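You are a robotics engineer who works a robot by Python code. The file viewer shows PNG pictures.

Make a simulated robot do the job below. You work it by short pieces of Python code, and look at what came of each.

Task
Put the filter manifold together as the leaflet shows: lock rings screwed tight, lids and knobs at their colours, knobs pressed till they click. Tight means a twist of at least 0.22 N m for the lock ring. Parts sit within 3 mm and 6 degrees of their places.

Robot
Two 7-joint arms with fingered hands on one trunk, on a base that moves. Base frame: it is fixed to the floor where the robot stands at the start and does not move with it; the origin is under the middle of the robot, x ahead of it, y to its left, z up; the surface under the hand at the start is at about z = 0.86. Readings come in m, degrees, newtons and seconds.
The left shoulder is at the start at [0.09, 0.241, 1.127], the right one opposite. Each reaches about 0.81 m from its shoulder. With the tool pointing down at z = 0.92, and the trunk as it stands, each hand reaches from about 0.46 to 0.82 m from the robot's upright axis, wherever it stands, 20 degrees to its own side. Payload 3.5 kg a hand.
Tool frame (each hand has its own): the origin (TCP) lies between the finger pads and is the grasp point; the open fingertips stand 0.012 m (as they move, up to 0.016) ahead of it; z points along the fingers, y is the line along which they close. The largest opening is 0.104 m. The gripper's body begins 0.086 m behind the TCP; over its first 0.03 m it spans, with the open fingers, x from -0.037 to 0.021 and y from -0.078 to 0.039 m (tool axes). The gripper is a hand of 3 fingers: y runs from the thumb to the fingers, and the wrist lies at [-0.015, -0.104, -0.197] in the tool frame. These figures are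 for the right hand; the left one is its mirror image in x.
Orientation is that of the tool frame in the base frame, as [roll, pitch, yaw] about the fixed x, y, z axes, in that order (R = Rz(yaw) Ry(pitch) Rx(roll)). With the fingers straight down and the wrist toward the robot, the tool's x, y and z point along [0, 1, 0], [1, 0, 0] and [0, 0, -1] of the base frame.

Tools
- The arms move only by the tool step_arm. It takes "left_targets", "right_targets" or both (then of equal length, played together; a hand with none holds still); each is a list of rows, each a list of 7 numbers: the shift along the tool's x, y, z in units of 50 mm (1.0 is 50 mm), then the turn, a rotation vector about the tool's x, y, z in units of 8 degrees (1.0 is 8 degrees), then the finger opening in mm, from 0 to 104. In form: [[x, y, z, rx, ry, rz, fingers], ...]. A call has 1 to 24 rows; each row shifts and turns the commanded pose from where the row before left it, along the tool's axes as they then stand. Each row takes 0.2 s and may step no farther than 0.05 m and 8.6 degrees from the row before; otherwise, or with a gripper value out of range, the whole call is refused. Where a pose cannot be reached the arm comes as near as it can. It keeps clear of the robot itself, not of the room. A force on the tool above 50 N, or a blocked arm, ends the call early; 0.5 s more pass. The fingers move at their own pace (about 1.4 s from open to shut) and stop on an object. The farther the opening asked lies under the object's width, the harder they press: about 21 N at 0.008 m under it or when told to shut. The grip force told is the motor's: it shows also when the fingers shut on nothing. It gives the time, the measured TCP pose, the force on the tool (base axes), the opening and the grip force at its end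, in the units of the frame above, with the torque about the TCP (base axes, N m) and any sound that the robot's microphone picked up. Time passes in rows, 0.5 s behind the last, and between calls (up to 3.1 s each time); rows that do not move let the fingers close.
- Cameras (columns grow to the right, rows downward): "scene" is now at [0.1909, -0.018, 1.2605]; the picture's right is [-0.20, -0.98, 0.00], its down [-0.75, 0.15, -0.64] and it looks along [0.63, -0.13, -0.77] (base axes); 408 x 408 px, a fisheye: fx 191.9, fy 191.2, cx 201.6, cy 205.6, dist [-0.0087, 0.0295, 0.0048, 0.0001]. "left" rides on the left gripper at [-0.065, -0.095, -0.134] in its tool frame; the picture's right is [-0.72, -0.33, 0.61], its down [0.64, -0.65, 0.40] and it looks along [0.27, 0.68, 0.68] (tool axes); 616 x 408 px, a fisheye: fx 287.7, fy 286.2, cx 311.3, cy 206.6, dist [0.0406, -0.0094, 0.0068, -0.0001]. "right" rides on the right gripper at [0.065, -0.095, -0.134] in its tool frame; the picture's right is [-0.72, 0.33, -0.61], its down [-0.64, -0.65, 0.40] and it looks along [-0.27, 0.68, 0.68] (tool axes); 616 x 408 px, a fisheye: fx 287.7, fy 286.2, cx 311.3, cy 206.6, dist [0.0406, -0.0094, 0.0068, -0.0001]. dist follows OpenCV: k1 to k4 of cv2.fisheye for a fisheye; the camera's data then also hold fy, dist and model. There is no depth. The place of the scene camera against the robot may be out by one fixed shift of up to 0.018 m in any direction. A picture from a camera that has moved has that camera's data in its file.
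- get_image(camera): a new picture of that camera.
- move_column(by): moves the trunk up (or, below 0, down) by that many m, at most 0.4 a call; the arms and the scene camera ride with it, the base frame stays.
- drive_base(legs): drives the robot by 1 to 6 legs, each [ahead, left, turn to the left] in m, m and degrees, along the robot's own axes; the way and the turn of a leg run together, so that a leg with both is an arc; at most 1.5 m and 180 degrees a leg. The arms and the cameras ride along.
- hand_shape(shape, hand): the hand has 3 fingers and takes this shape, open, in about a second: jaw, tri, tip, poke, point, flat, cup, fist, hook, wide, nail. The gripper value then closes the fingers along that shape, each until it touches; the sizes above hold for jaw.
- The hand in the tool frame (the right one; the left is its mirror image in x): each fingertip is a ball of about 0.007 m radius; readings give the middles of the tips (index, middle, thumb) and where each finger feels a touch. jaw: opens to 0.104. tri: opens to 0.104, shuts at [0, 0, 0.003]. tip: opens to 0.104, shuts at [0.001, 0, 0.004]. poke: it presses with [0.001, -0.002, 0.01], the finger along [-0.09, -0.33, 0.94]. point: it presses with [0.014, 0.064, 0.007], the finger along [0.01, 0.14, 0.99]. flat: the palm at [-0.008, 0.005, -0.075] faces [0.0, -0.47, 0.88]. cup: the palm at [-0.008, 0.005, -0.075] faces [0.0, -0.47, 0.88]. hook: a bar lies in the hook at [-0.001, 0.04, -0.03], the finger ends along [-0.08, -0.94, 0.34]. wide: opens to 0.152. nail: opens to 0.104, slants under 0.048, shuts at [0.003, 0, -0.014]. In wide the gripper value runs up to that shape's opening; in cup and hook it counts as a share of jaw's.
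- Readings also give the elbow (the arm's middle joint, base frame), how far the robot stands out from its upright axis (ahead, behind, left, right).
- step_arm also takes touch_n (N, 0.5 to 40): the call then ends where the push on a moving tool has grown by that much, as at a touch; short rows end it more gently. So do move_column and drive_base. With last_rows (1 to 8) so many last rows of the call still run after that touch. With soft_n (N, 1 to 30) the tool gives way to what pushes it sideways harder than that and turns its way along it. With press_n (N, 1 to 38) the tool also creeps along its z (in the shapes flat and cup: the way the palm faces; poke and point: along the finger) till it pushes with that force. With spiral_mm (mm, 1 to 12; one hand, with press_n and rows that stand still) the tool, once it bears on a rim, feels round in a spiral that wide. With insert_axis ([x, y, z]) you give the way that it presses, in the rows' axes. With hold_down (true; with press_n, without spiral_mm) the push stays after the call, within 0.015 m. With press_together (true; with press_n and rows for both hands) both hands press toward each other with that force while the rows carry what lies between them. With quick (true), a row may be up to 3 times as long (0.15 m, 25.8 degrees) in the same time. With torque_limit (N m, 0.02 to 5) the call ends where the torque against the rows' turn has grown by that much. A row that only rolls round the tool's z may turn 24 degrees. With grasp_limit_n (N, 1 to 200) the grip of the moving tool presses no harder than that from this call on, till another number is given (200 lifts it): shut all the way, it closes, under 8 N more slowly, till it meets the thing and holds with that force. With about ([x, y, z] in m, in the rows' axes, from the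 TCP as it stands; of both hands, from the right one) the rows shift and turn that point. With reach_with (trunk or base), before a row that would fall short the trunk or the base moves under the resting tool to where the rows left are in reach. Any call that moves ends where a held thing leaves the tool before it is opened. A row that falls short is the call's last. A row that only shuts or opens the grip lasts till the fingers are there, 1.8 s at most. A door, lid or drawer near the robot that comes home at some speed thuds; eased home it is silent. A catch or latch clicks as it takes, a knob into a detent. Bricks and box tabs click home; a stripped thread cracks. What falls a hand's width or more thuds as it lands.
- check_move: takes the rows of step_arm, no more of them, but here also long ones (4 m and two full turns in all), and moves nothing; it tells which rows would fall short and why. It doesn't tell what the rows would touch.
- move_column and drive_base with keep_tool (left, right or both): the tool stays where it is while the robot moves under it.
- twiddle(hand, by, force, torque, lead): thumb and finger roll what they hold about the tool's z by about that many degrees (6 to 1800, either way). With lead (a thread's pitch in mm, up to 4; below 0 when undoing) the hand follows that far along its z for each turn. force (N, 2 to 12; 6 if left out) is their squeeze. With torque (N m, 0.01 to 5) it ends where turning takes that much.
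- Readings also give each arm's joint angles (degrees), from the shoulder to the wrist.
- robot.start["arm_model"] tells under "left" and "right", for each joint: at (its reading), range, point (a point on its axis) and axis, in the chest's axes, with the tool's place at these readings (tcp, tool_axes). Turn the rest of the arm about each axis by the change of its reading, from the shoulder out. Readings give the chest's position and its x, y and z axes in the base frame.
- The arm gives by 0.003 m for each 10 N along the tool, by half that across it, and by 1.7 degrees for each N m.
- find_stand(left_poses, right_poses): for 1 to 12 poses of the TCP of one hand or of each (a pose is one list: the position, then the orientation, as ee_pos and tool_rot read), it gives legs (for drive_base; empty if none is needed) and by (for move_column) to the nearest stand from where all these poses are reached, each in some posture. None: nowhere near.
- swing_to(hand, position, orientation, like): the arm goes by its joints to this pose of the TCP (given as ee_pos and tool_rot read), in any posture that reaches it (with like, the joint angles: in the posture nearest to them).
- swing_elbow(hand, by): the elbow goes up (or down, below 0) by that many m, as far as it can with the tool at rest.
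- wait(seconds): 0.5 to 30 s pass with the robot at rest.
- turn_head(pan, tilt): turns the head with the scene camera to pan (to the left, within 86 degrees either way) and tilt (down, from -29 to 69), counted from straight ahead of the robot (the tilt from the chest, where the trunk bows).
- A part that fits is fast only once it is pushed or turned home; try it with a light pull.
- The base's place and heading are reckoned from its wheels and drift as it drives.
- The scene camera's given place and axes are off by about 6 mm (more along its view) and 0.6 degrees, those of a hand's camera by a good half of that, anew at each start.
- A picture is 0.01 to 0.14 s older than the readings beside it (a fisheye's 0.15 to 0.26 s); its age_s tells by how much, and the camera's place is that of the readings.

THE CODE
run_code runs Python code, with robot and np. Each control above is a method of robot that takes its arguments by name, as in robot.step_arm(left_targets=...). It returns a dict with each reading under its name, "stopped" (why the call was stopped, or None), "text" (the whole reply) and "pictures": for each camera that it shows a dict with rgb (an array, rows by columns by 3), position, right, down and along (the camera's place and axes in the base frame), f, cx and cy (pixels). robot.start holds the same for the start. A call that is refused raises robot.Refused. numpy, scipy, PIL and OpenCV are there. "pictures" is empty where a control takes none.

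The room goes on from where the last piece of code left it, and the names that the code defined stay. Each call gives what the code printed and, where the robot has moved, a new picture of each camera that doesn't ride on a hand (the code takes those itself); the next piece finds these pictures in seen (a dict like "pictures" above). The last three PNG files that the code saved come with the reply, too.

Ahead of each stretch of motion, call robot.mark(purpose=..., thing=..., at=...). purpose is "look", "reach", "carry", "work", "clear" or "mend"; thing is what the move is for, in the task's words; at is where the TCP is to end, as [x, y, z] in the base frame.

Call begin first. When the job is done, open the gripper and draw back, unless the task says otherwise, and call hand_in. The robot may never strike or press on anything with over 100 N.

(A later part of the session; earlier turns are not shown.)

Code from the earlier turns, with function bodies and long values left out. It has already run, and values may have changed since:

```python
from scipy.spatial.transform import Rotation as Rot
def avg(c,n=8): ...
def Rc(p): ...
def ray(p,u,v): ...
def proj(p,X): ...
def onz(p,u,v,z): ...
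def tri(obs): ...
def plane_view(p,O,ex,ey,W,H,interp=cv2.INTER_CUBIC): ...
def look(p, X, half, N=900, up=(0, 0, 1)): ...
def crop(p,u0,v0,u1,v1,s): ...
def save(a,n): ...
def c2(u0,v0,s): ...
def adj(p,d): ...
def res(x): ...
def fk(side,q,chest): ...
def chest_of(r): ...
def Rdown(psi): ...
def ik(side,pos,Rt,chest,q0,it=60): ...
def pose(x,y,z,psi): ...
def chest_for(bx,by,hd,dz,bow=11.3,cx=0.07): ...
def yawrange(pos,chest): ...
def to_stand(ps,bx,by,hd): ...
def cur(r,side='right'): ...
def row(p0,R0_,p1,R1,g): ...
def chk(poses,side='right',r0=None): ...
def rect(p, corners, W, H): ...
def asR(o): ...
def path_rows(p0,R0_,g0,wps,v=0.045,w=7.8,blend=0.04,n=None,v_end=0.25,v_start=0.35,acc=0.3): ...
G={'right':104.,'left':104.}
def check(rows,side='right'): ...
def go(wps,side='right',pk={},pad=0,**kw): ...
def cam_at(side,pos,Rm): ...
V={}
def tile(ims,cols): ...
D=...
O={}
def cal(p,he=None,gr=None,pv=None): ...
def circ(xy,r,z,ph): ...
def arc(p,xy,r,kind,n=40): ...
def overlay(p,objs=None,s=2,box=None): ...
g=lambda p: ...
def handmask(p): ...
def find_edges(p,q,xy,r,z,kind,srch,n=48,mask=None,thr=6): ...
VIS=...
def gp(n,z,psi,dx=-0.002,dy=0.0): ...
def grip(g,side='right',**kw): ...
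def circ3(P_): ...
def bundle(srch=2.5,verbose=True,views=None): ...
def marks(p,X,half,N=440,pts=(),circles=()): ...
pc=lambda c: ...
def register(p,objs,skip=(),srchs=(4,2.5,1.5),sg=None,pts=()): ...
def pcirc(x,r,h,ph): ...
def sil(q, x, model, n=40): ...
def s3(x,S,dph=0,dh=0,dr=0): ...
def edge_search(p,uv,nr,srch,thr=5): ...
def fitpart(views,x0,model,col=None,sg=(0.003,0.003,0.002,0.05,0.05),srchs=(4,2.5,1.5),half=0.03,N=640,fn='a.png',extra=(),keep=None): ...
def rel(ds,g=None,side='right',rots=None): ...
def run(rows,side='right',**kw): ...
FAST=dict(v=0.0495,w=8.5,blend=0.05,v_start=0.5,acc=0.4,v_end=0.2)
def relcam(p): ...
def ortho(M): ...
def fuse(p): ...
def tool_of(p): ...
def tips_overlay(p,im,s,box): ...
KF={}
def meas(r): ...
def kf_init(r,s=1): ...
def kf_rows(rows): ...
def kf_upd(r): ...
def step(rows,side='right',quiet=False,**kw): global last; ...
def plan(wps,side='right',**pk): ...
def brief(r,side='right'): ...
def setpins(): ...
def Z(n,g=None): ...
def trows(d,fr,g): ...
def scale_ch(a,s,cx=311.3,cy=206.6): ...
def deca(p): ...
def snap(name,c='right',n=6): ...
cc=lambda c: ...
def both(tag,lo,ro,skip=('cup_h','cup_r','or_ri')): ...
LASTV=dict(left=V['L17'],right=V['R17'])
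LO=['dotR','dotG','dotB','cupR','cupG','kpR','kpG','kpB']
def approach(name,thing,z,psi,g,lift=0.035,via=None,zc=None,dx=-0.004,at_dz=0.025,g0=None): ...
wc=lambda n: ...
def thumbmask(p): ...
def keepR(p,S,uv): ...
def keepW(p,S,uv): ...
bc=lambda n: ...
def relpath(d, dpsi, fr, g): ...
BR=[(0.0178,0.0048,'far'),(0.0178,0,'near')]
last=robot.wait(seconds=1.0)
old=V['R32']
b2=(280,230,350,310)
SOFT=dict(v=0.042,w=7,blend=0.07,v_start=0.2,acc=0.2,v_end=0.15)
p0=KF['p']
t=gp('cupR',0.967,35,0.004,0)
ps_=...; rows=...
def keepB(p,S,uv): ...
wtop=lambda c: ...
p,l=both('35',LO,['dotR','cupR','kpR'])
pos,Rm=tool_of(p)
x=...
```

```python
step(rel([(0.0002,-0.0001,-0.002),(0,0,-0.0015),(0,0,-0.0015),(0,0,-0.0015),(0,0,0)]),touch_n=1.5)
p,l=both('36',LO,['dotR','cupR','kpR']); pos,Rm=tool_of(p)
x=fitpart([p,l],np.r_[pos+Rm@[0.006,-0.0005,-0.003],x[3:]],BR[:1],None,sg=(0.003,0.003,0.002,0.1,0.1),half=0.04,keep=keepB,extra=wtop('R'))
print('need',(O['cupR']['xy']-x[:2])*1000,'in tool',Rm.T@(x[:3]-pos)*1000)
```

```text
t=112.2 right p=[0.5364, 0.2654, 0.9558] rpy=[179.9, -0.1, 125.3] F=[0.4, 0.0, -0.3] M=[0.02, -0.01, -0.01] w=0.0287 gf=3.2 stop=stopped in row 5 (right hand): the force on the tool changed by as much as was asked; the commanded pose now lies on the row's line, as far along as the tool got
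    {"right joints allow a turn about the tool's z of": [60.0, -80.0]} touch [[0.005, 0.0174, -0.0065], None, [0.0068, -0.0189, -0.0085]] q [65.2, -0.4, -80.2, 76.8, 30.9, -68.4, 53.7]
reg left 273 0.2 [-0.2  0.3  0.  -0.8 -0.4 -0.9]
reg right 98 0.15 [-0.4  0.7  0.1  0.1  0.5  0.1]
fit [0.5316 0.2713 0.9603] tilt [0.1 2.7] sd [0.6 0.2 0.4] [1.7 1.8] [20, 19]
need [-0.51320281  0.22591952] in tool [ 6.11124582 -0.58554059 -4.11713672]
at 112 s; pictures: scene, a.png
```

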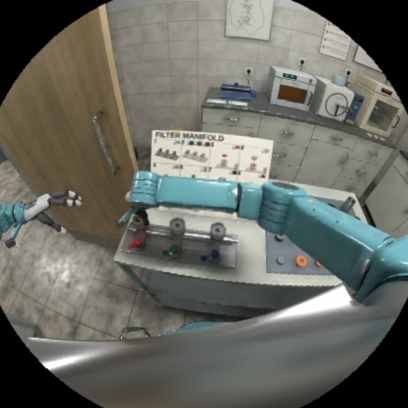

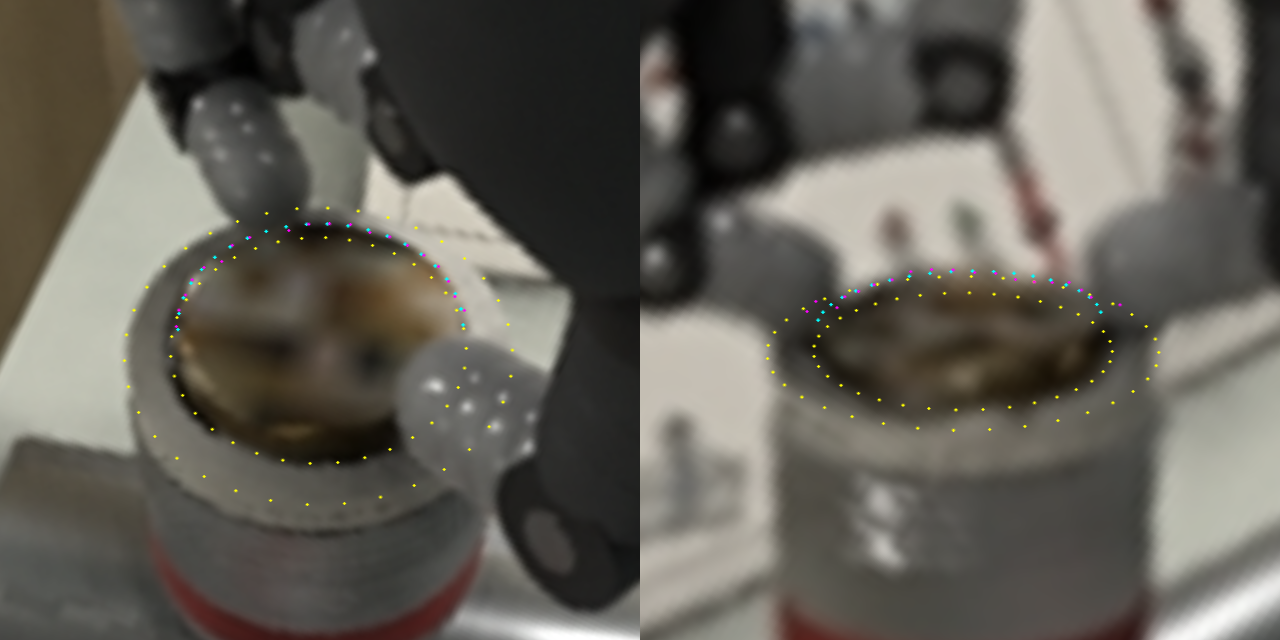

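```python
robot.mark(purpose='clear',thing='brass disc',at=[0.536,0.265,1.0])
grip(42)
p,l=both('37',LO,['dotR','cupR','kpR']); pos,Rm=tool_of(p)
x=fitpart([p,l],np.r_[O['cupR']['xy'],0.959,0,0],BR[:1],None,sg=(0.003,0.003,0.002,0.1,0.1),half=0.04,keep=keepB,extra=wtop('R')[:1])
tc=lambda n,r=0.0205,z=0.9435:[(O[n]['xy'],r,z),(O[n]['xy'],0.0235,0.8665),(O[n]['xy'],0.0235,0.8705)]
O['tube2']['xy']=np.array([0.4965,-0.5495])
save(tile([marks(V[v],np.r_[O[n]['xy'],0.905],0.055,440,circles=tc(n)) for v,n in [('R8','tube2'),('R8','tube3'),('R12','tube3'),('R12','tube1'),('R4','tube1'),('R0','tube3'),('L3','tube1'),('L3','tube2'),('L3','tube3')]],3),'b.png')
```

```text
t=113.5 right p=[0.5365, 0.2654, 0.9558] rpy=[179.9, -0.1, 125.3] F=[0.16, -0.07, 0.09] M=[0.01, 0.0, -0.03] w=0.0413 gf=0.0 stop=None
    {"right joints allow a turn about the tool's z of": [60.0, -80.0]} touch None q [65.2, -0.4, -80.2, 76.8, 30.9, -68.4, 53.7]
    off cmd [0. 0. 0.] [0. 0. 0.]
reg left 274 0.2 [-0.3  0.3  0.1 -0.8 -0.5 -0.9]
reg right 96 0.15 [-0.3  0.6  0.1  0.1  0.5  0.1]
fit [0.5311 0.2709 0.961 ] tilt [4.  2.7] sd [0.5 0.2 0.4] [1.7 1.7] [17, 20]
at 114 s; pictures: scene, a.png, b.png
```

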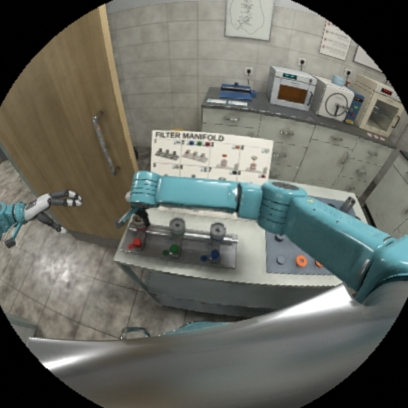

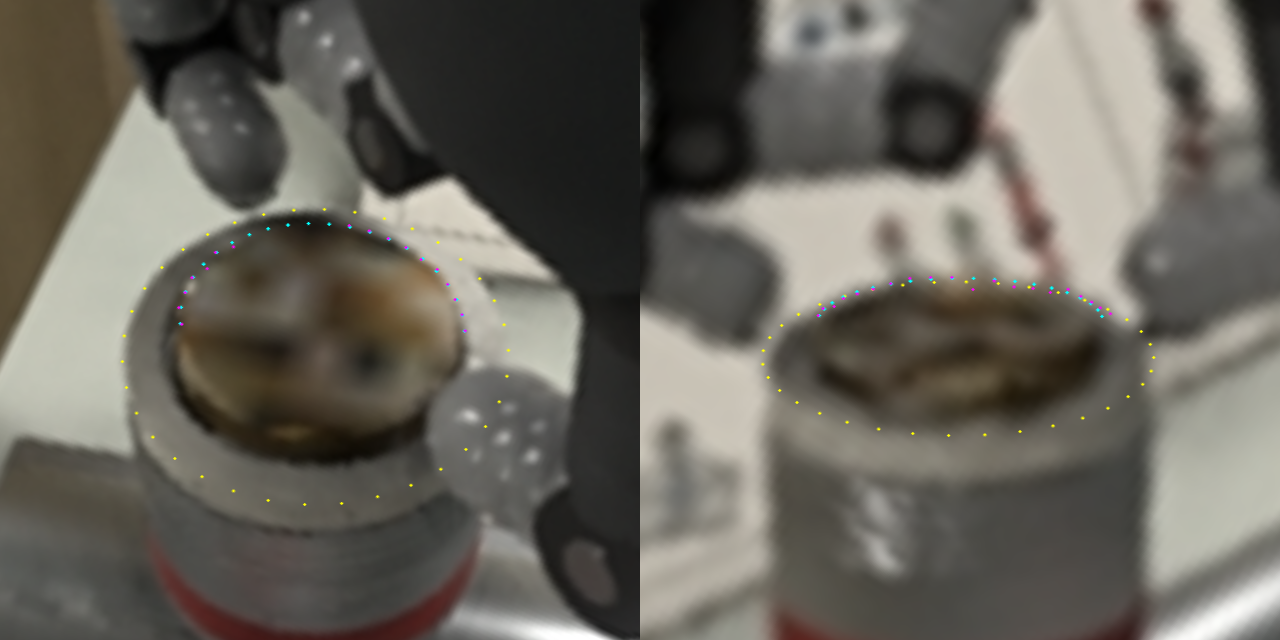

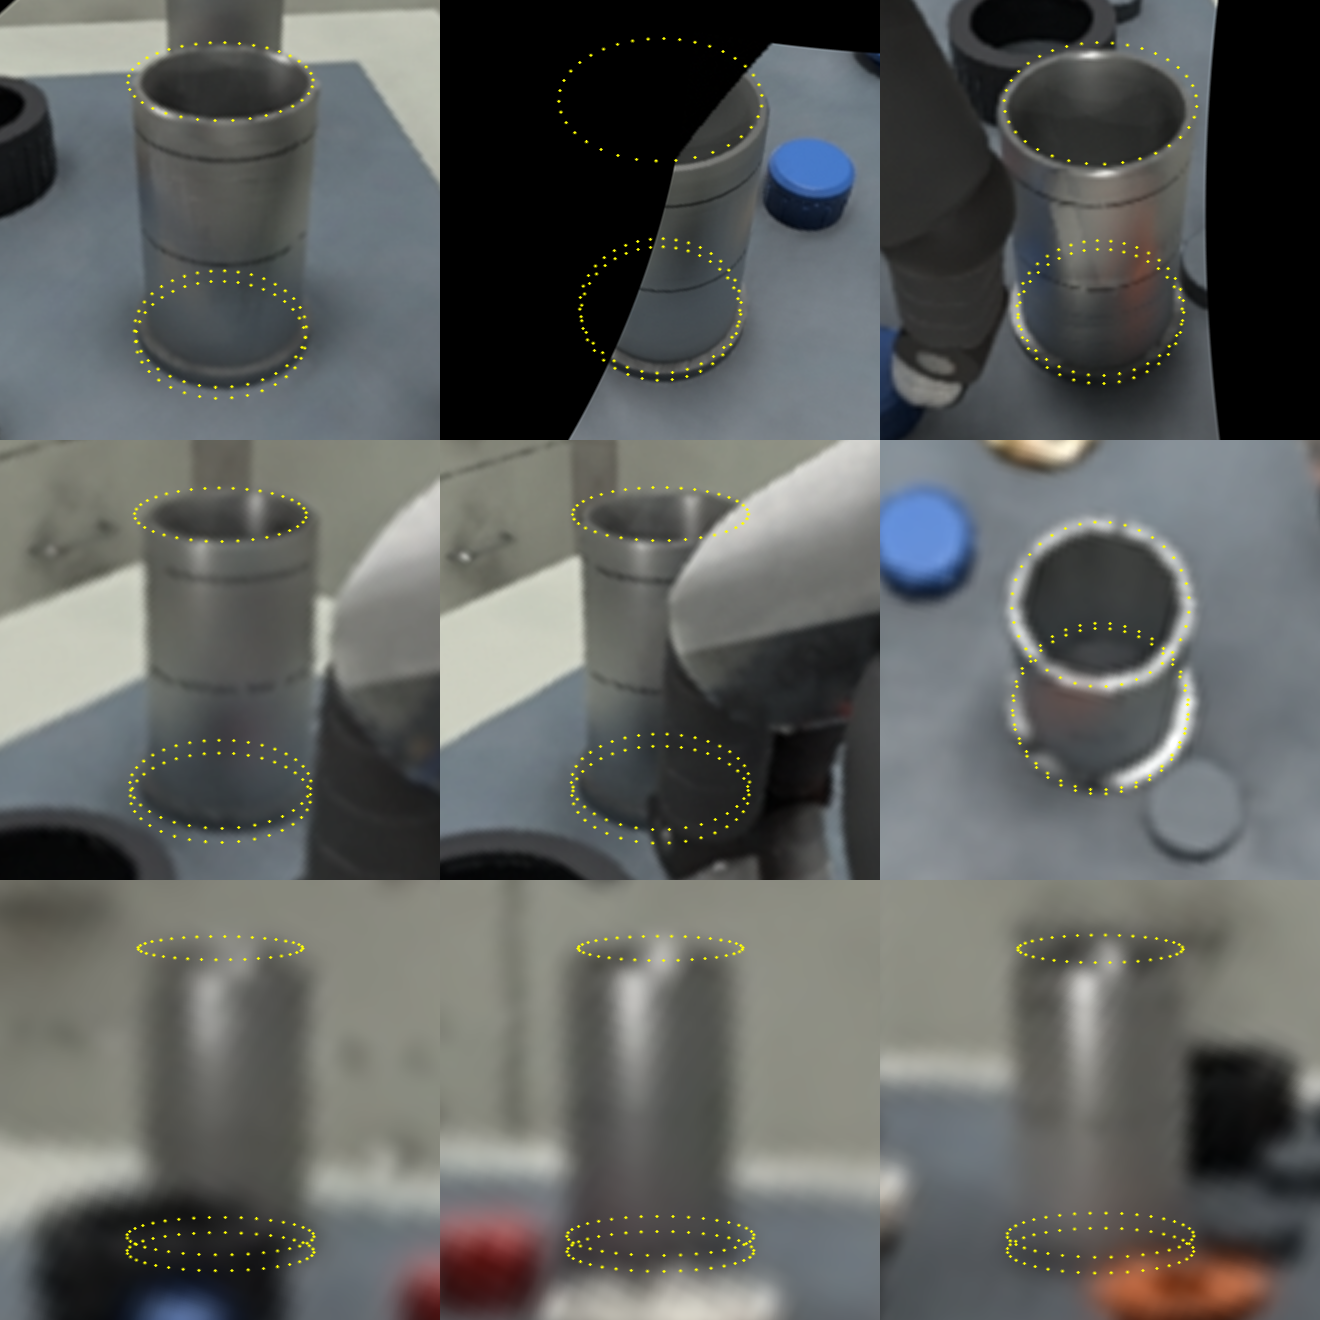

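```python
def gam(im,g=0.6): return (255*(im/255.)**g).astype(np.uint8)
c=O['cupR']['xy']
save(tile([gam(marks(v,np.r_[c,0.961],0.03,660,circles=cs)) for cs in ([],[(c,0.0178,0.9645),(c,0.0187,0.9615)]) for v in (p,l)],2),'a.png')
D['tube_r']=0.0207; D['tube_z']=0.942; D['tube_fr']=0.024
O['tube1']['xy']=np.array([0.6085,-0.5835]); O['tube2']['xy']=np.array([0.4990,-0.5505]); O['tube3']['xy']=np.array([0.4036,-0.4212])
TB=[(0.0207,0.0752,'far'),(0.024,0,'near'),('side',0.0207,0.012,0.07)]
def keepH(p,S,uv): return handmask(p)[np.clip(uv[:,1].astype(int),0,407),np.clip(uv[:,0].astype(int),0,615)]==0
for n,vs,fn in [('tube1',['R12','R4','R8','L3'],'b.png'),('tube2',['R8','L3'],'c.png'),('tube3',['R12','R8','R0'],None)]:
    x=fitpart([V[v] for v in vs],np.r_[O[n]['xy'],D['mat'],0,0],TB,None,sg=(0.003,0.003,0.001,1e-4,1e-4),half=0.055,N=500,fn=fn or 'tmp.jpg',keep=keepH,srchs=(2.5,2,1.5)); O[n]['xy']=x[:2]
```

```text
fit [ 0.6092 -0.5851  0.8653] tilt [-0.  0.] sd [0.1 0.2 0.1] [0. 0.] [67, 47, 79, 92]
fit [ 0.4994 -0.551   0.8662] tilt [-0. -0.] sd [0.2 0.1 0.2] [0. 0.] [95, 94]
fit [ 0.4036 -0.4216  0.8665] tilt [-0. -0.] sd [0.1 0.1 0.2] [0. 0.] [48, 24, 90]
at 114 s; pictures: a.png, b.png, c.png
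```

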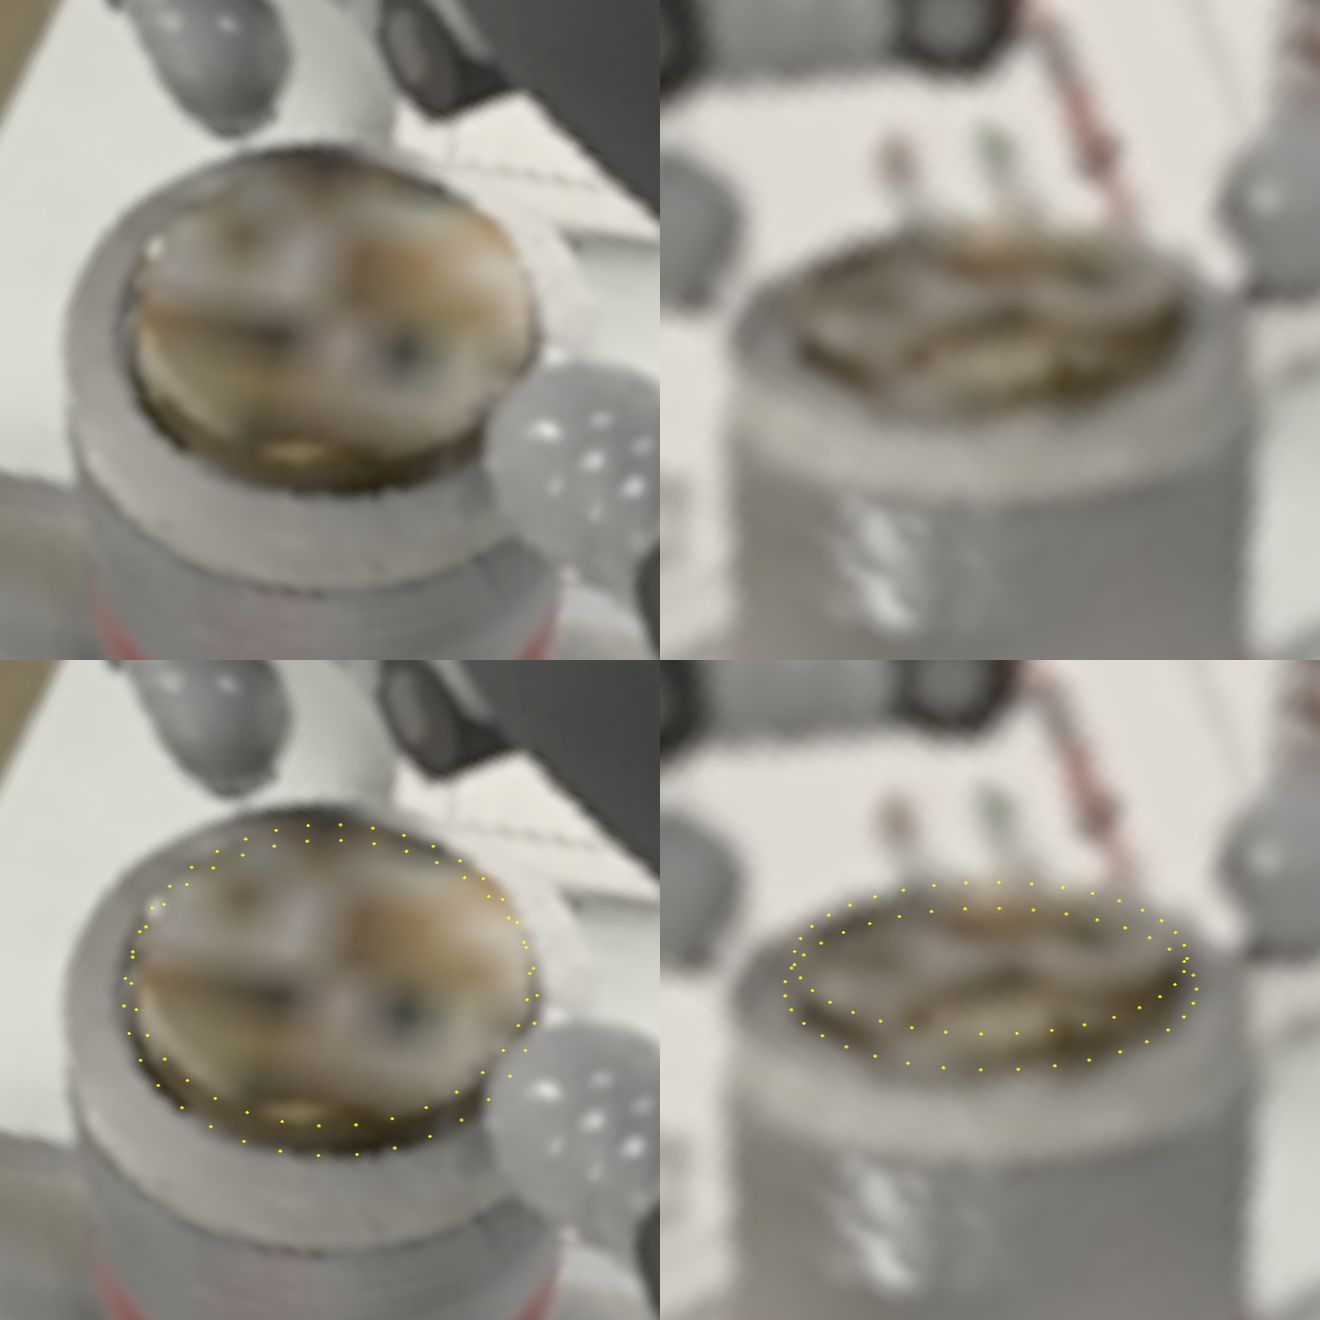

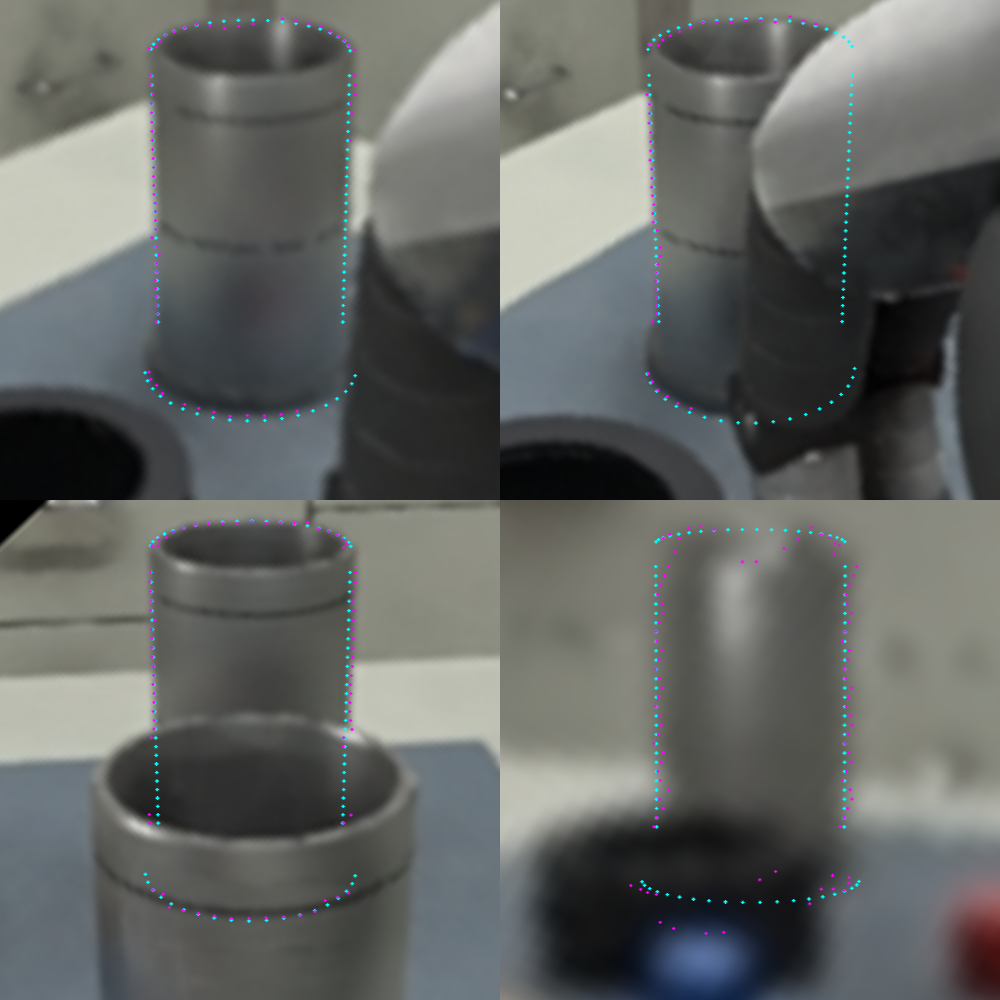

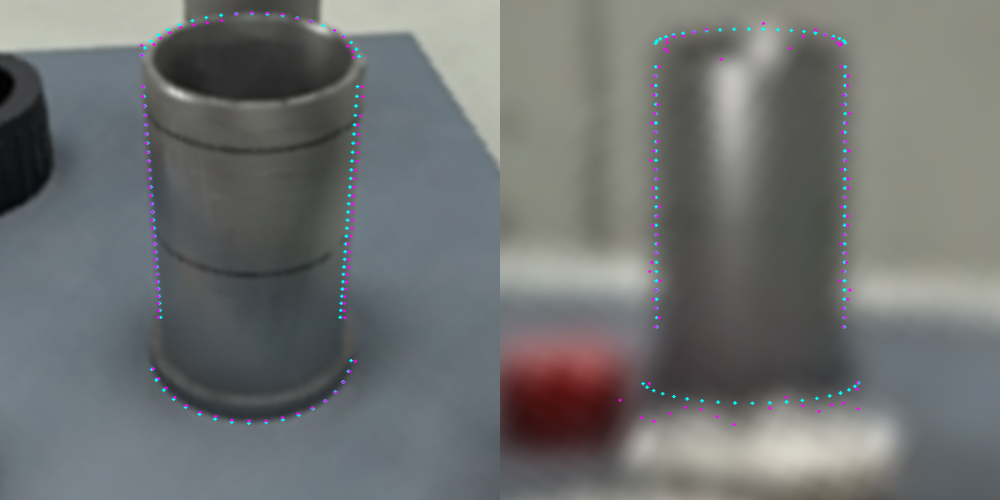

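```python
for n in ['br2','or1','wh1','knR','knG','knB']: O[n]['gone']=True
approach('tube2','tube',0.968,-5,60,via=[((0.50,-0.03,1.0),25,50),((0.50,-0.35,0.995),5,60)],zc=0.985,dx=-0.004,at_dz=0.052,lift=0.04)
last=robot.hand_shape(shape='jaw',hand='right'); G['right']=104; brief(last)
p=snap('R38'); register(p,['br3','ring2','lidB','lidR','wh3','ring3'],srchs=(5,3,1.5)); pos,Rm=tool_of(p)
TB=[(0.021,0.0748,'far'),(0.024,0,'near'),('side',0.021,0.012,0.07)]
x=fitpart([p],np.r_[O['tube2']['xy'],D['mat'],0,0],TB,None,sg=(0.003,0.003,0.0005,1e-4,1e-4),half=0.06,N=800,keep=keepR,srchs=(3,2,1.5))
d=Rm.T@(x[:3]-pos)*1000; print('bottom in tool',d)
save(overlay(p,[n for n in O if not O[n].get('gone')]),'b.png')
```

```text
19 rows
t=117.9 right p=[0.5, -0.5458, 0.9691] rpy=[-179.7, 0.3, 85.4] F=[0.16, -0.07, -0.29] M=[0.03, -0.04, 0.03] w=0.0596 gf=0.3 stop=None
    {"right joints allow a turn about the tool's z of": [0.0, 0.0]} touch None q [54.9, 100.6, -88.4, 79.2, 125.5, -20.6, -28.0]
    off cmd [0.3 1.5 1.4] [-0.2   0.22  0.35]
t=118.8 right p=[0.4998, -0.5458, 0.9691] rpy=[-179.9, 0.3, 85.3] F=[-0.6, -0.1, 0.6] M=[0.02, 0.03, 0.01] w=0.0927 gf=0.0 stop=None
    {} touch None q [54.8, 100.6, -88.4, 79.3, 125.3, -20.5, -27.9]
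reg right 199 0.17 [ 0.9  0.5 -0.7 -0.3 -1.9  0.8]
fit [ 0.4989 -0.5509  0.8667] tilt [-0. -0.] sd [0.2 0.2 0.4] [0. 0.] [81]
bottom in tool [ -6.22942318  -1.21242033 101.81511385]
at 119 s; pictures: scene, a.png, b.png
```

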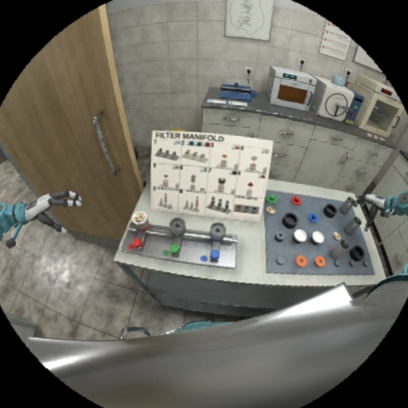

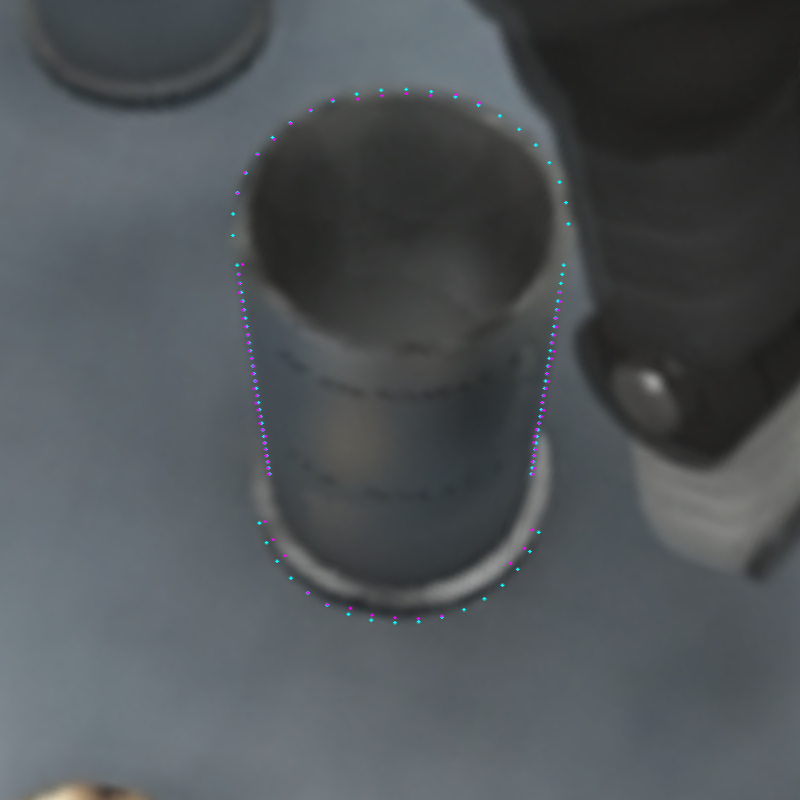

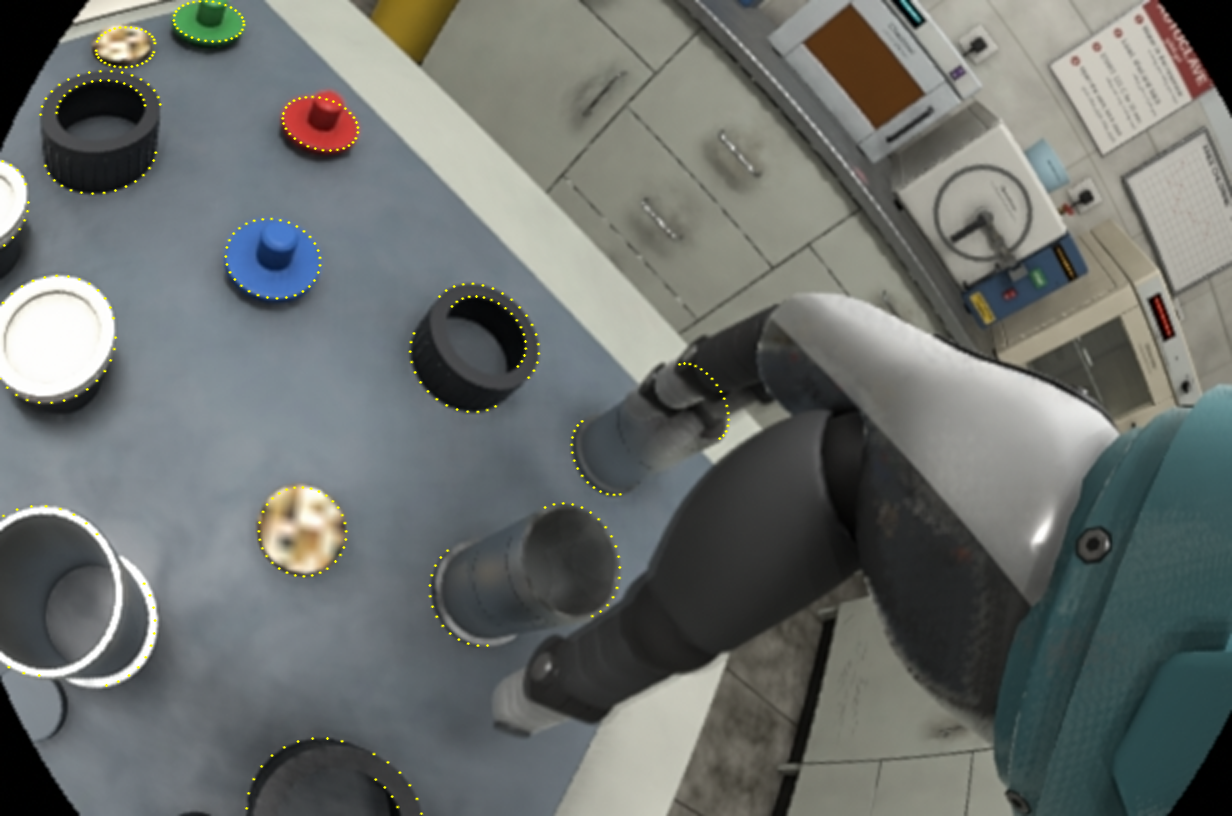

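```python
VIS['R38']=['br3','ring2','lidB','lidR','wh3','ring1']
run(trows((-1.7,-1.5,53),[0.3,0.35,0.23,0.12],58)+Z(1,26),grasp_limit_n=15)
c,rad=circ3(last['right_fingertips']); print(last['right_fingertips'],c,rad); assert 0.023<rad<0.029 and all(t is not None for t in last['right_touch'])
p=snap('R39'); register(p,['br3','ring2','lidB','lidR','ring3'],srchs=(5,3,1.5)); pos,Rm=tool_of(p)
x=fitpart([p],np.r_[pos[:2]+(Rm@[*c,0])[:2],D['mat'],0,0],TB,None,sg=(0.003,0.003,0.0005,0.03,0.03),half=0.06,N=800,keep=keepR,srchs=(3,2,1.5))
d=Rm.T@(x[:3]-pos)*1000; print('bottom in tool',d)
p0=KF['p']; t=gp('cupR',0.9645+0.010+d[2]/1000,35,c[0],c[1])
rows,ps_=plan([(p0+[0,0,0.095],-5,26),((0.51,-0.25,1.035),18,26),((0.505,-0.03,1.04),28,26),(t+[-0.003,-0.025,0.018],35,26),(t,35,26)],**{**FAST,'v_start':0.3}); print(len(rows),check(rows)); print(np.array([q[0] for q in ps_]).round(3)[:7])
```

```text
t=123.7 right p=[0.4959, -0.5479, 0.916] rpy=[-179.9, 0.2, 85.0] F=[0.0, -0.3, 0.3] M=[0.0, -0.03, 0.0] w=0.036 gf=10.6 stop=None
    {"right joints allow a turn about the tool's z of": [0.0, -10.0]} touch [[0.0034, 0.0185, 0.0042], [-0.009, 0.0225, 0.0035], [-0.0022, -0.0202, 0.0027]] q [59.4, 94.3, -101.2, 72.9, 144.6, -14.7, -45.7]
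    off cmd [-2.2  0.1 -0.8] [-0.05  0.02 -0.15]
[[0.0061, 0.0238, 0.0039], [-0.0111, 0.0268, 0.0038], [0.0001, -0.0251, 0.0034]] [-0.00681399  0.00056644] 0.026581374740098886
reg right 167 0.16 [ 1.5  0.5 -0.9  0.6 -0.7 -0.6]
fit [ 0.4992 -0.5537  0.8665] tilt [-1.  -0.5] sd [0.3 0.2 0.5] [0.4 0.5] [35]
bottom in tool [-6.41994406  1.84886949 48.15438222]
21 every row is in reach
[[ 0.498 -0.548  0.931]
 [ 0.498 -0.547  0.964]
 [ 0.498 -0.527  1.006]
 [ 0.5   -0.481  1.016]
 [ 0.502 -0.433  1.02 ]
 [ 0.504 -0.385  1.024]
 [ 0.506 -0.336  1.028]]
at 124 s; pictures: scene, a.png
```

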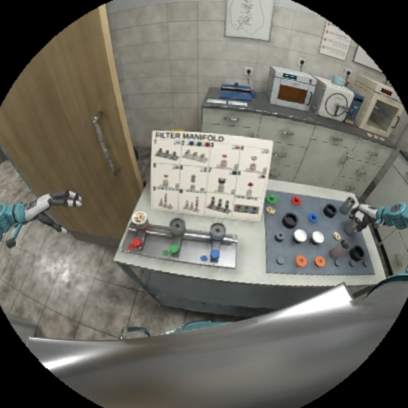

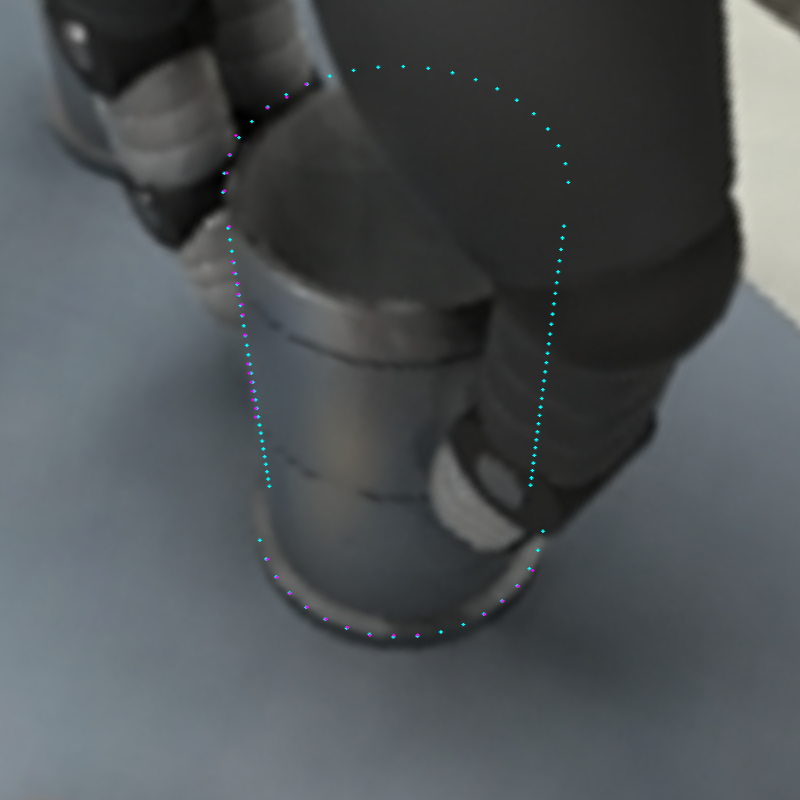

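```python
robot.mark(purpose='carry',thing='tube',at=(t-[0,0,0.013]).tolist())
run(rows+Z(2)); c,rad=circ3(last['right_fingertips']); print(t,c,rad)
p,l=both('40',LO,['dotR','cupR','kpR']); pos,Rm=tool_of(p)
x=fitpart([p,l],np.r_[pos+Rm@[c[0],c[1],0.0485],0,0],TB,None,sg=(0.003,0.003,0.002,0.05,0.05),half=0.06,keep=keepR,extra=wtop('R')[:1],srchs=(4,2.5,1.5))
print('need',(O['cupR']['xy']-x[:2])*1000,'in tool',Rm.T@(x[:3]-pos)*1000)
```

```text
t=128.4 right p=[0.5265, 0.2758, 1.0237] rpy=[179.8, 0.0, 125.2] F=[-0.09, 0.34, -1.5] M=[0.03, 0.0, 0.02] w=0.0353 gf=14.9 stop=None
    {"right joints allow a turn about the tool's z of": [50.0, -90.0]} touch [[0.0049, 0.02, 0.0043], [-0.0088, 0.0222, 0.0037], [-0.0012, -0.0204, 0.0033]] q [68.4, -2.7, -73.6, 81.6, 32.5, -78.6, 52.0]
    off cmd [-0.4 -0.1  0.2] [ 0.16 -0.19  0.21]
[0.52671398 0.27679989 1.02265438] [-7.09202321e-03 -3.48241059e-05] 0.02607658414051508
reg left 274 0.2 [-0.2  0.8  0.5 -1.4 -1.1 -1.2]
reg right 99 0.17 [-0.5  0.4  0.   0.1  0.8  0.6]
fit [0.5288 0.2748 0.9733] tilt [1.6 1.2] sd [0.2 0.2 0.2] [0.2 0.3] [49, 89]
need [ 2.25442607 -3.23141529] in tool [-4.23125777  0.3226314  50.31792097]
at 128 s; pictures: scene, a.png
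```

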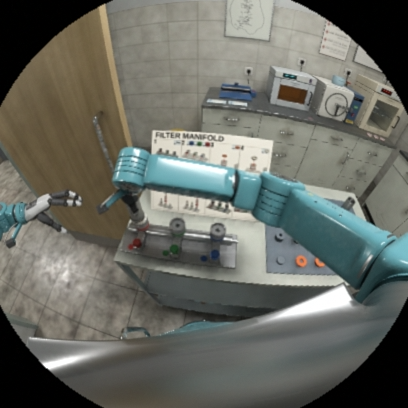

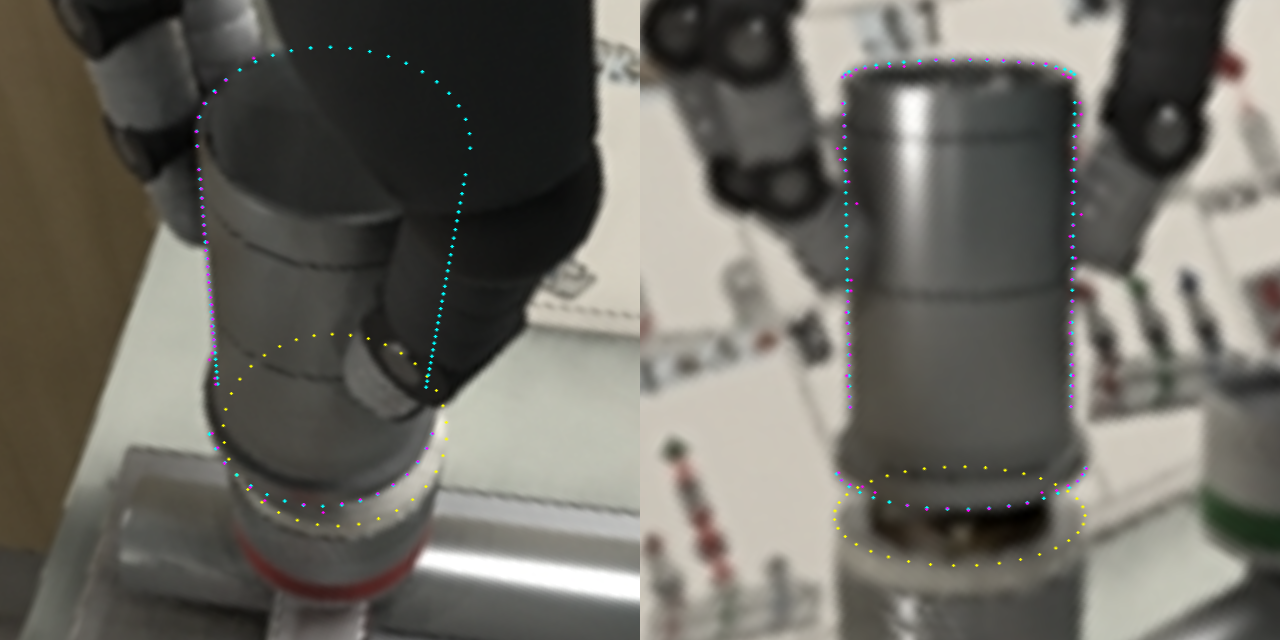

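```python
def correct(x,pos,target,fr=(0.6,0.4),tilt=1.0,g=None):
    rv=-np.array([x[3],x[4],0])*tilt; Rt=Rot.from_rotvec(rv).as_matrix()
    d=np.asarray(target)+Rt@(pos-x[:3])-pos
    return rel([d*f for f in fr],g,rots=[rv*f for f in fr])
run(correct(x,pos,np.r_[O['cupR']['xy'],0.9675])+Z(1))
p,l=both('41',LO,['dotR','cupR','kpR']); pos,Rm=tool_of(p)
x=fitpart([p,l],np.r_[pos+Rm@[-0.0042,0.0003,0.050],0,0],TB,None,sg=(0.003,0.003,0.002,0.05,0.05),half=0.06,keep=keepR,extra=wtop('R')[:1],srchs=(3,2,1.5))
print('need',(O['cupR']['xy']-x[:2])*1000,'in tool',Rm.T@(x[:3]-pos)*1000)
```

```text
t=129.3 right p=[0.5275, 0.2749, 1.0176] rpy=[180.0, 2.0, 125.1] F=[0.5, 0.6, -1.2] M=[0.0, 0.03, 0.04] w=0.0353 gf=15.0 stop=None
    {"right joints allow a turn about the tool's z of": [50.0, -90.0]} touch [[0.0048, 0.0184, 0.0035], [-0.0086, 0.0226, 0.0041], [-0.0002, -0.0207, 0.003]] q [71.1, -2.7, -77.9, 80.5, 34.3, -77.5, 54.1]
    off cmd [ 0.3  0.4 -0. ] [-0.05  0.06  0.11]
reg left 270 0.21 [-0.4  0.5  0.2 -0.4 -0.4 -1.7]
reg right 98 0.16 [-0.1  0.3  0.8  0.6 -0.   0.3]
fit [0.5317 0.2716 0.9674] tilt [-0.1  0.3] sd [0.2 0.2 0.2] [0.2 0.3] [47, 86]
need [-0.62637462 -0.07922515] in tool [-4.1366213   0.29501697 50.52861574]
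at 129 s; pictures: scene, a.png
```

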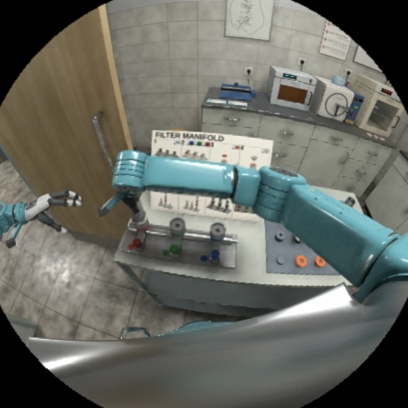

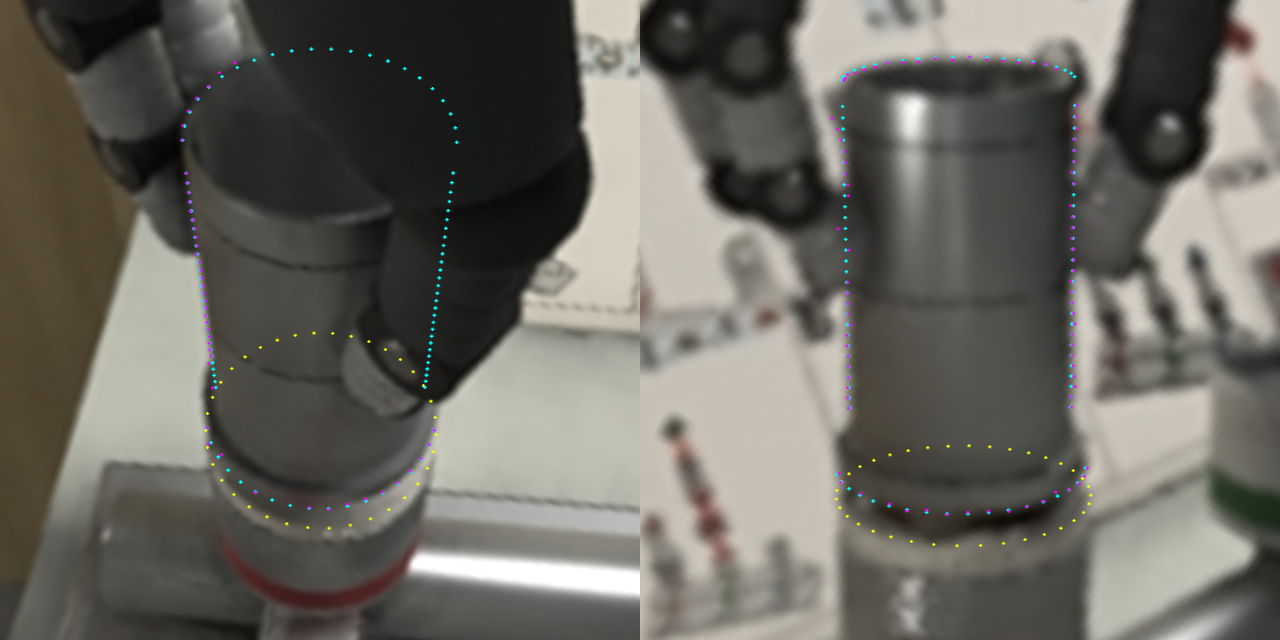

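```python
step(rel([(-0.0006,-0.0001,-0.002)]+[(0,0,-0.002)]*5),touch_n=3.5)
p,l=both('42',LO,['dotR','cupR','kpR']); pos,Rm=tool_of(p)
x=fitpart([p,l],np.r_[pos+Rm@[-0.0042,0.0003,0.050],0,0],TB,None,sg=(0.003,0.003,0.002,0.05,0.05),half=0.06,keep=keepR,extra=wtop('R')[:1],srchs=(3,2,1.5))
print('need',(O['cupR']['xy']-x[:2])*1000,'in tool',Rm.T@(x[:3]-pos)*1000)
save(tile([gam(marks(v,np.r_[O['cupR']['xy'],0.961],0.035,660)) for v in (p,l)],2),'b.png')
```

```text
t=130.9 right p=[0.5264, 0.275, 1.0114] rpy=[179.9, 2.0, 125.1] F=[0.1, 0.3, 0.2] M=[-0.01, 0.04, 0.02] w=0.0343 gf=15.4 stop=stopped in row 6 (right hand): the force on the tool changed by as much as was asked; the commanded pose now lies on the row's line, as far along as the tool got
    {"right joints allow a turn about the tool's z of": [50.0, -80.0]} touch [[0.0049, 0.019, 0.0044], [-0.0102, 0.0211, 0.0039], [-0.0012, -0.0198, 0.0027]] q [75.8, -1.9, -84.8, 80.0, 39.0, -73.4, 58.9]
reg left 274 0.2 [-0.   0.7  0.  -0.1 -0.8 -0.4]
reg right 97 0.17 [ 0.5  0.7  0.2  0.8 -1.   0.1]
fit [0.5317 0.2717 0.9614] tilt [-0.4 -0.2] sd [0.2 0.2 0.2] [0.2 0.3] [52, 94]
need [-0.56991524 -0.12104888] in tool [-4.57526518  0.22278617 50.51918752]
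at 131 s; pictures: scene, a.png, b.png
```

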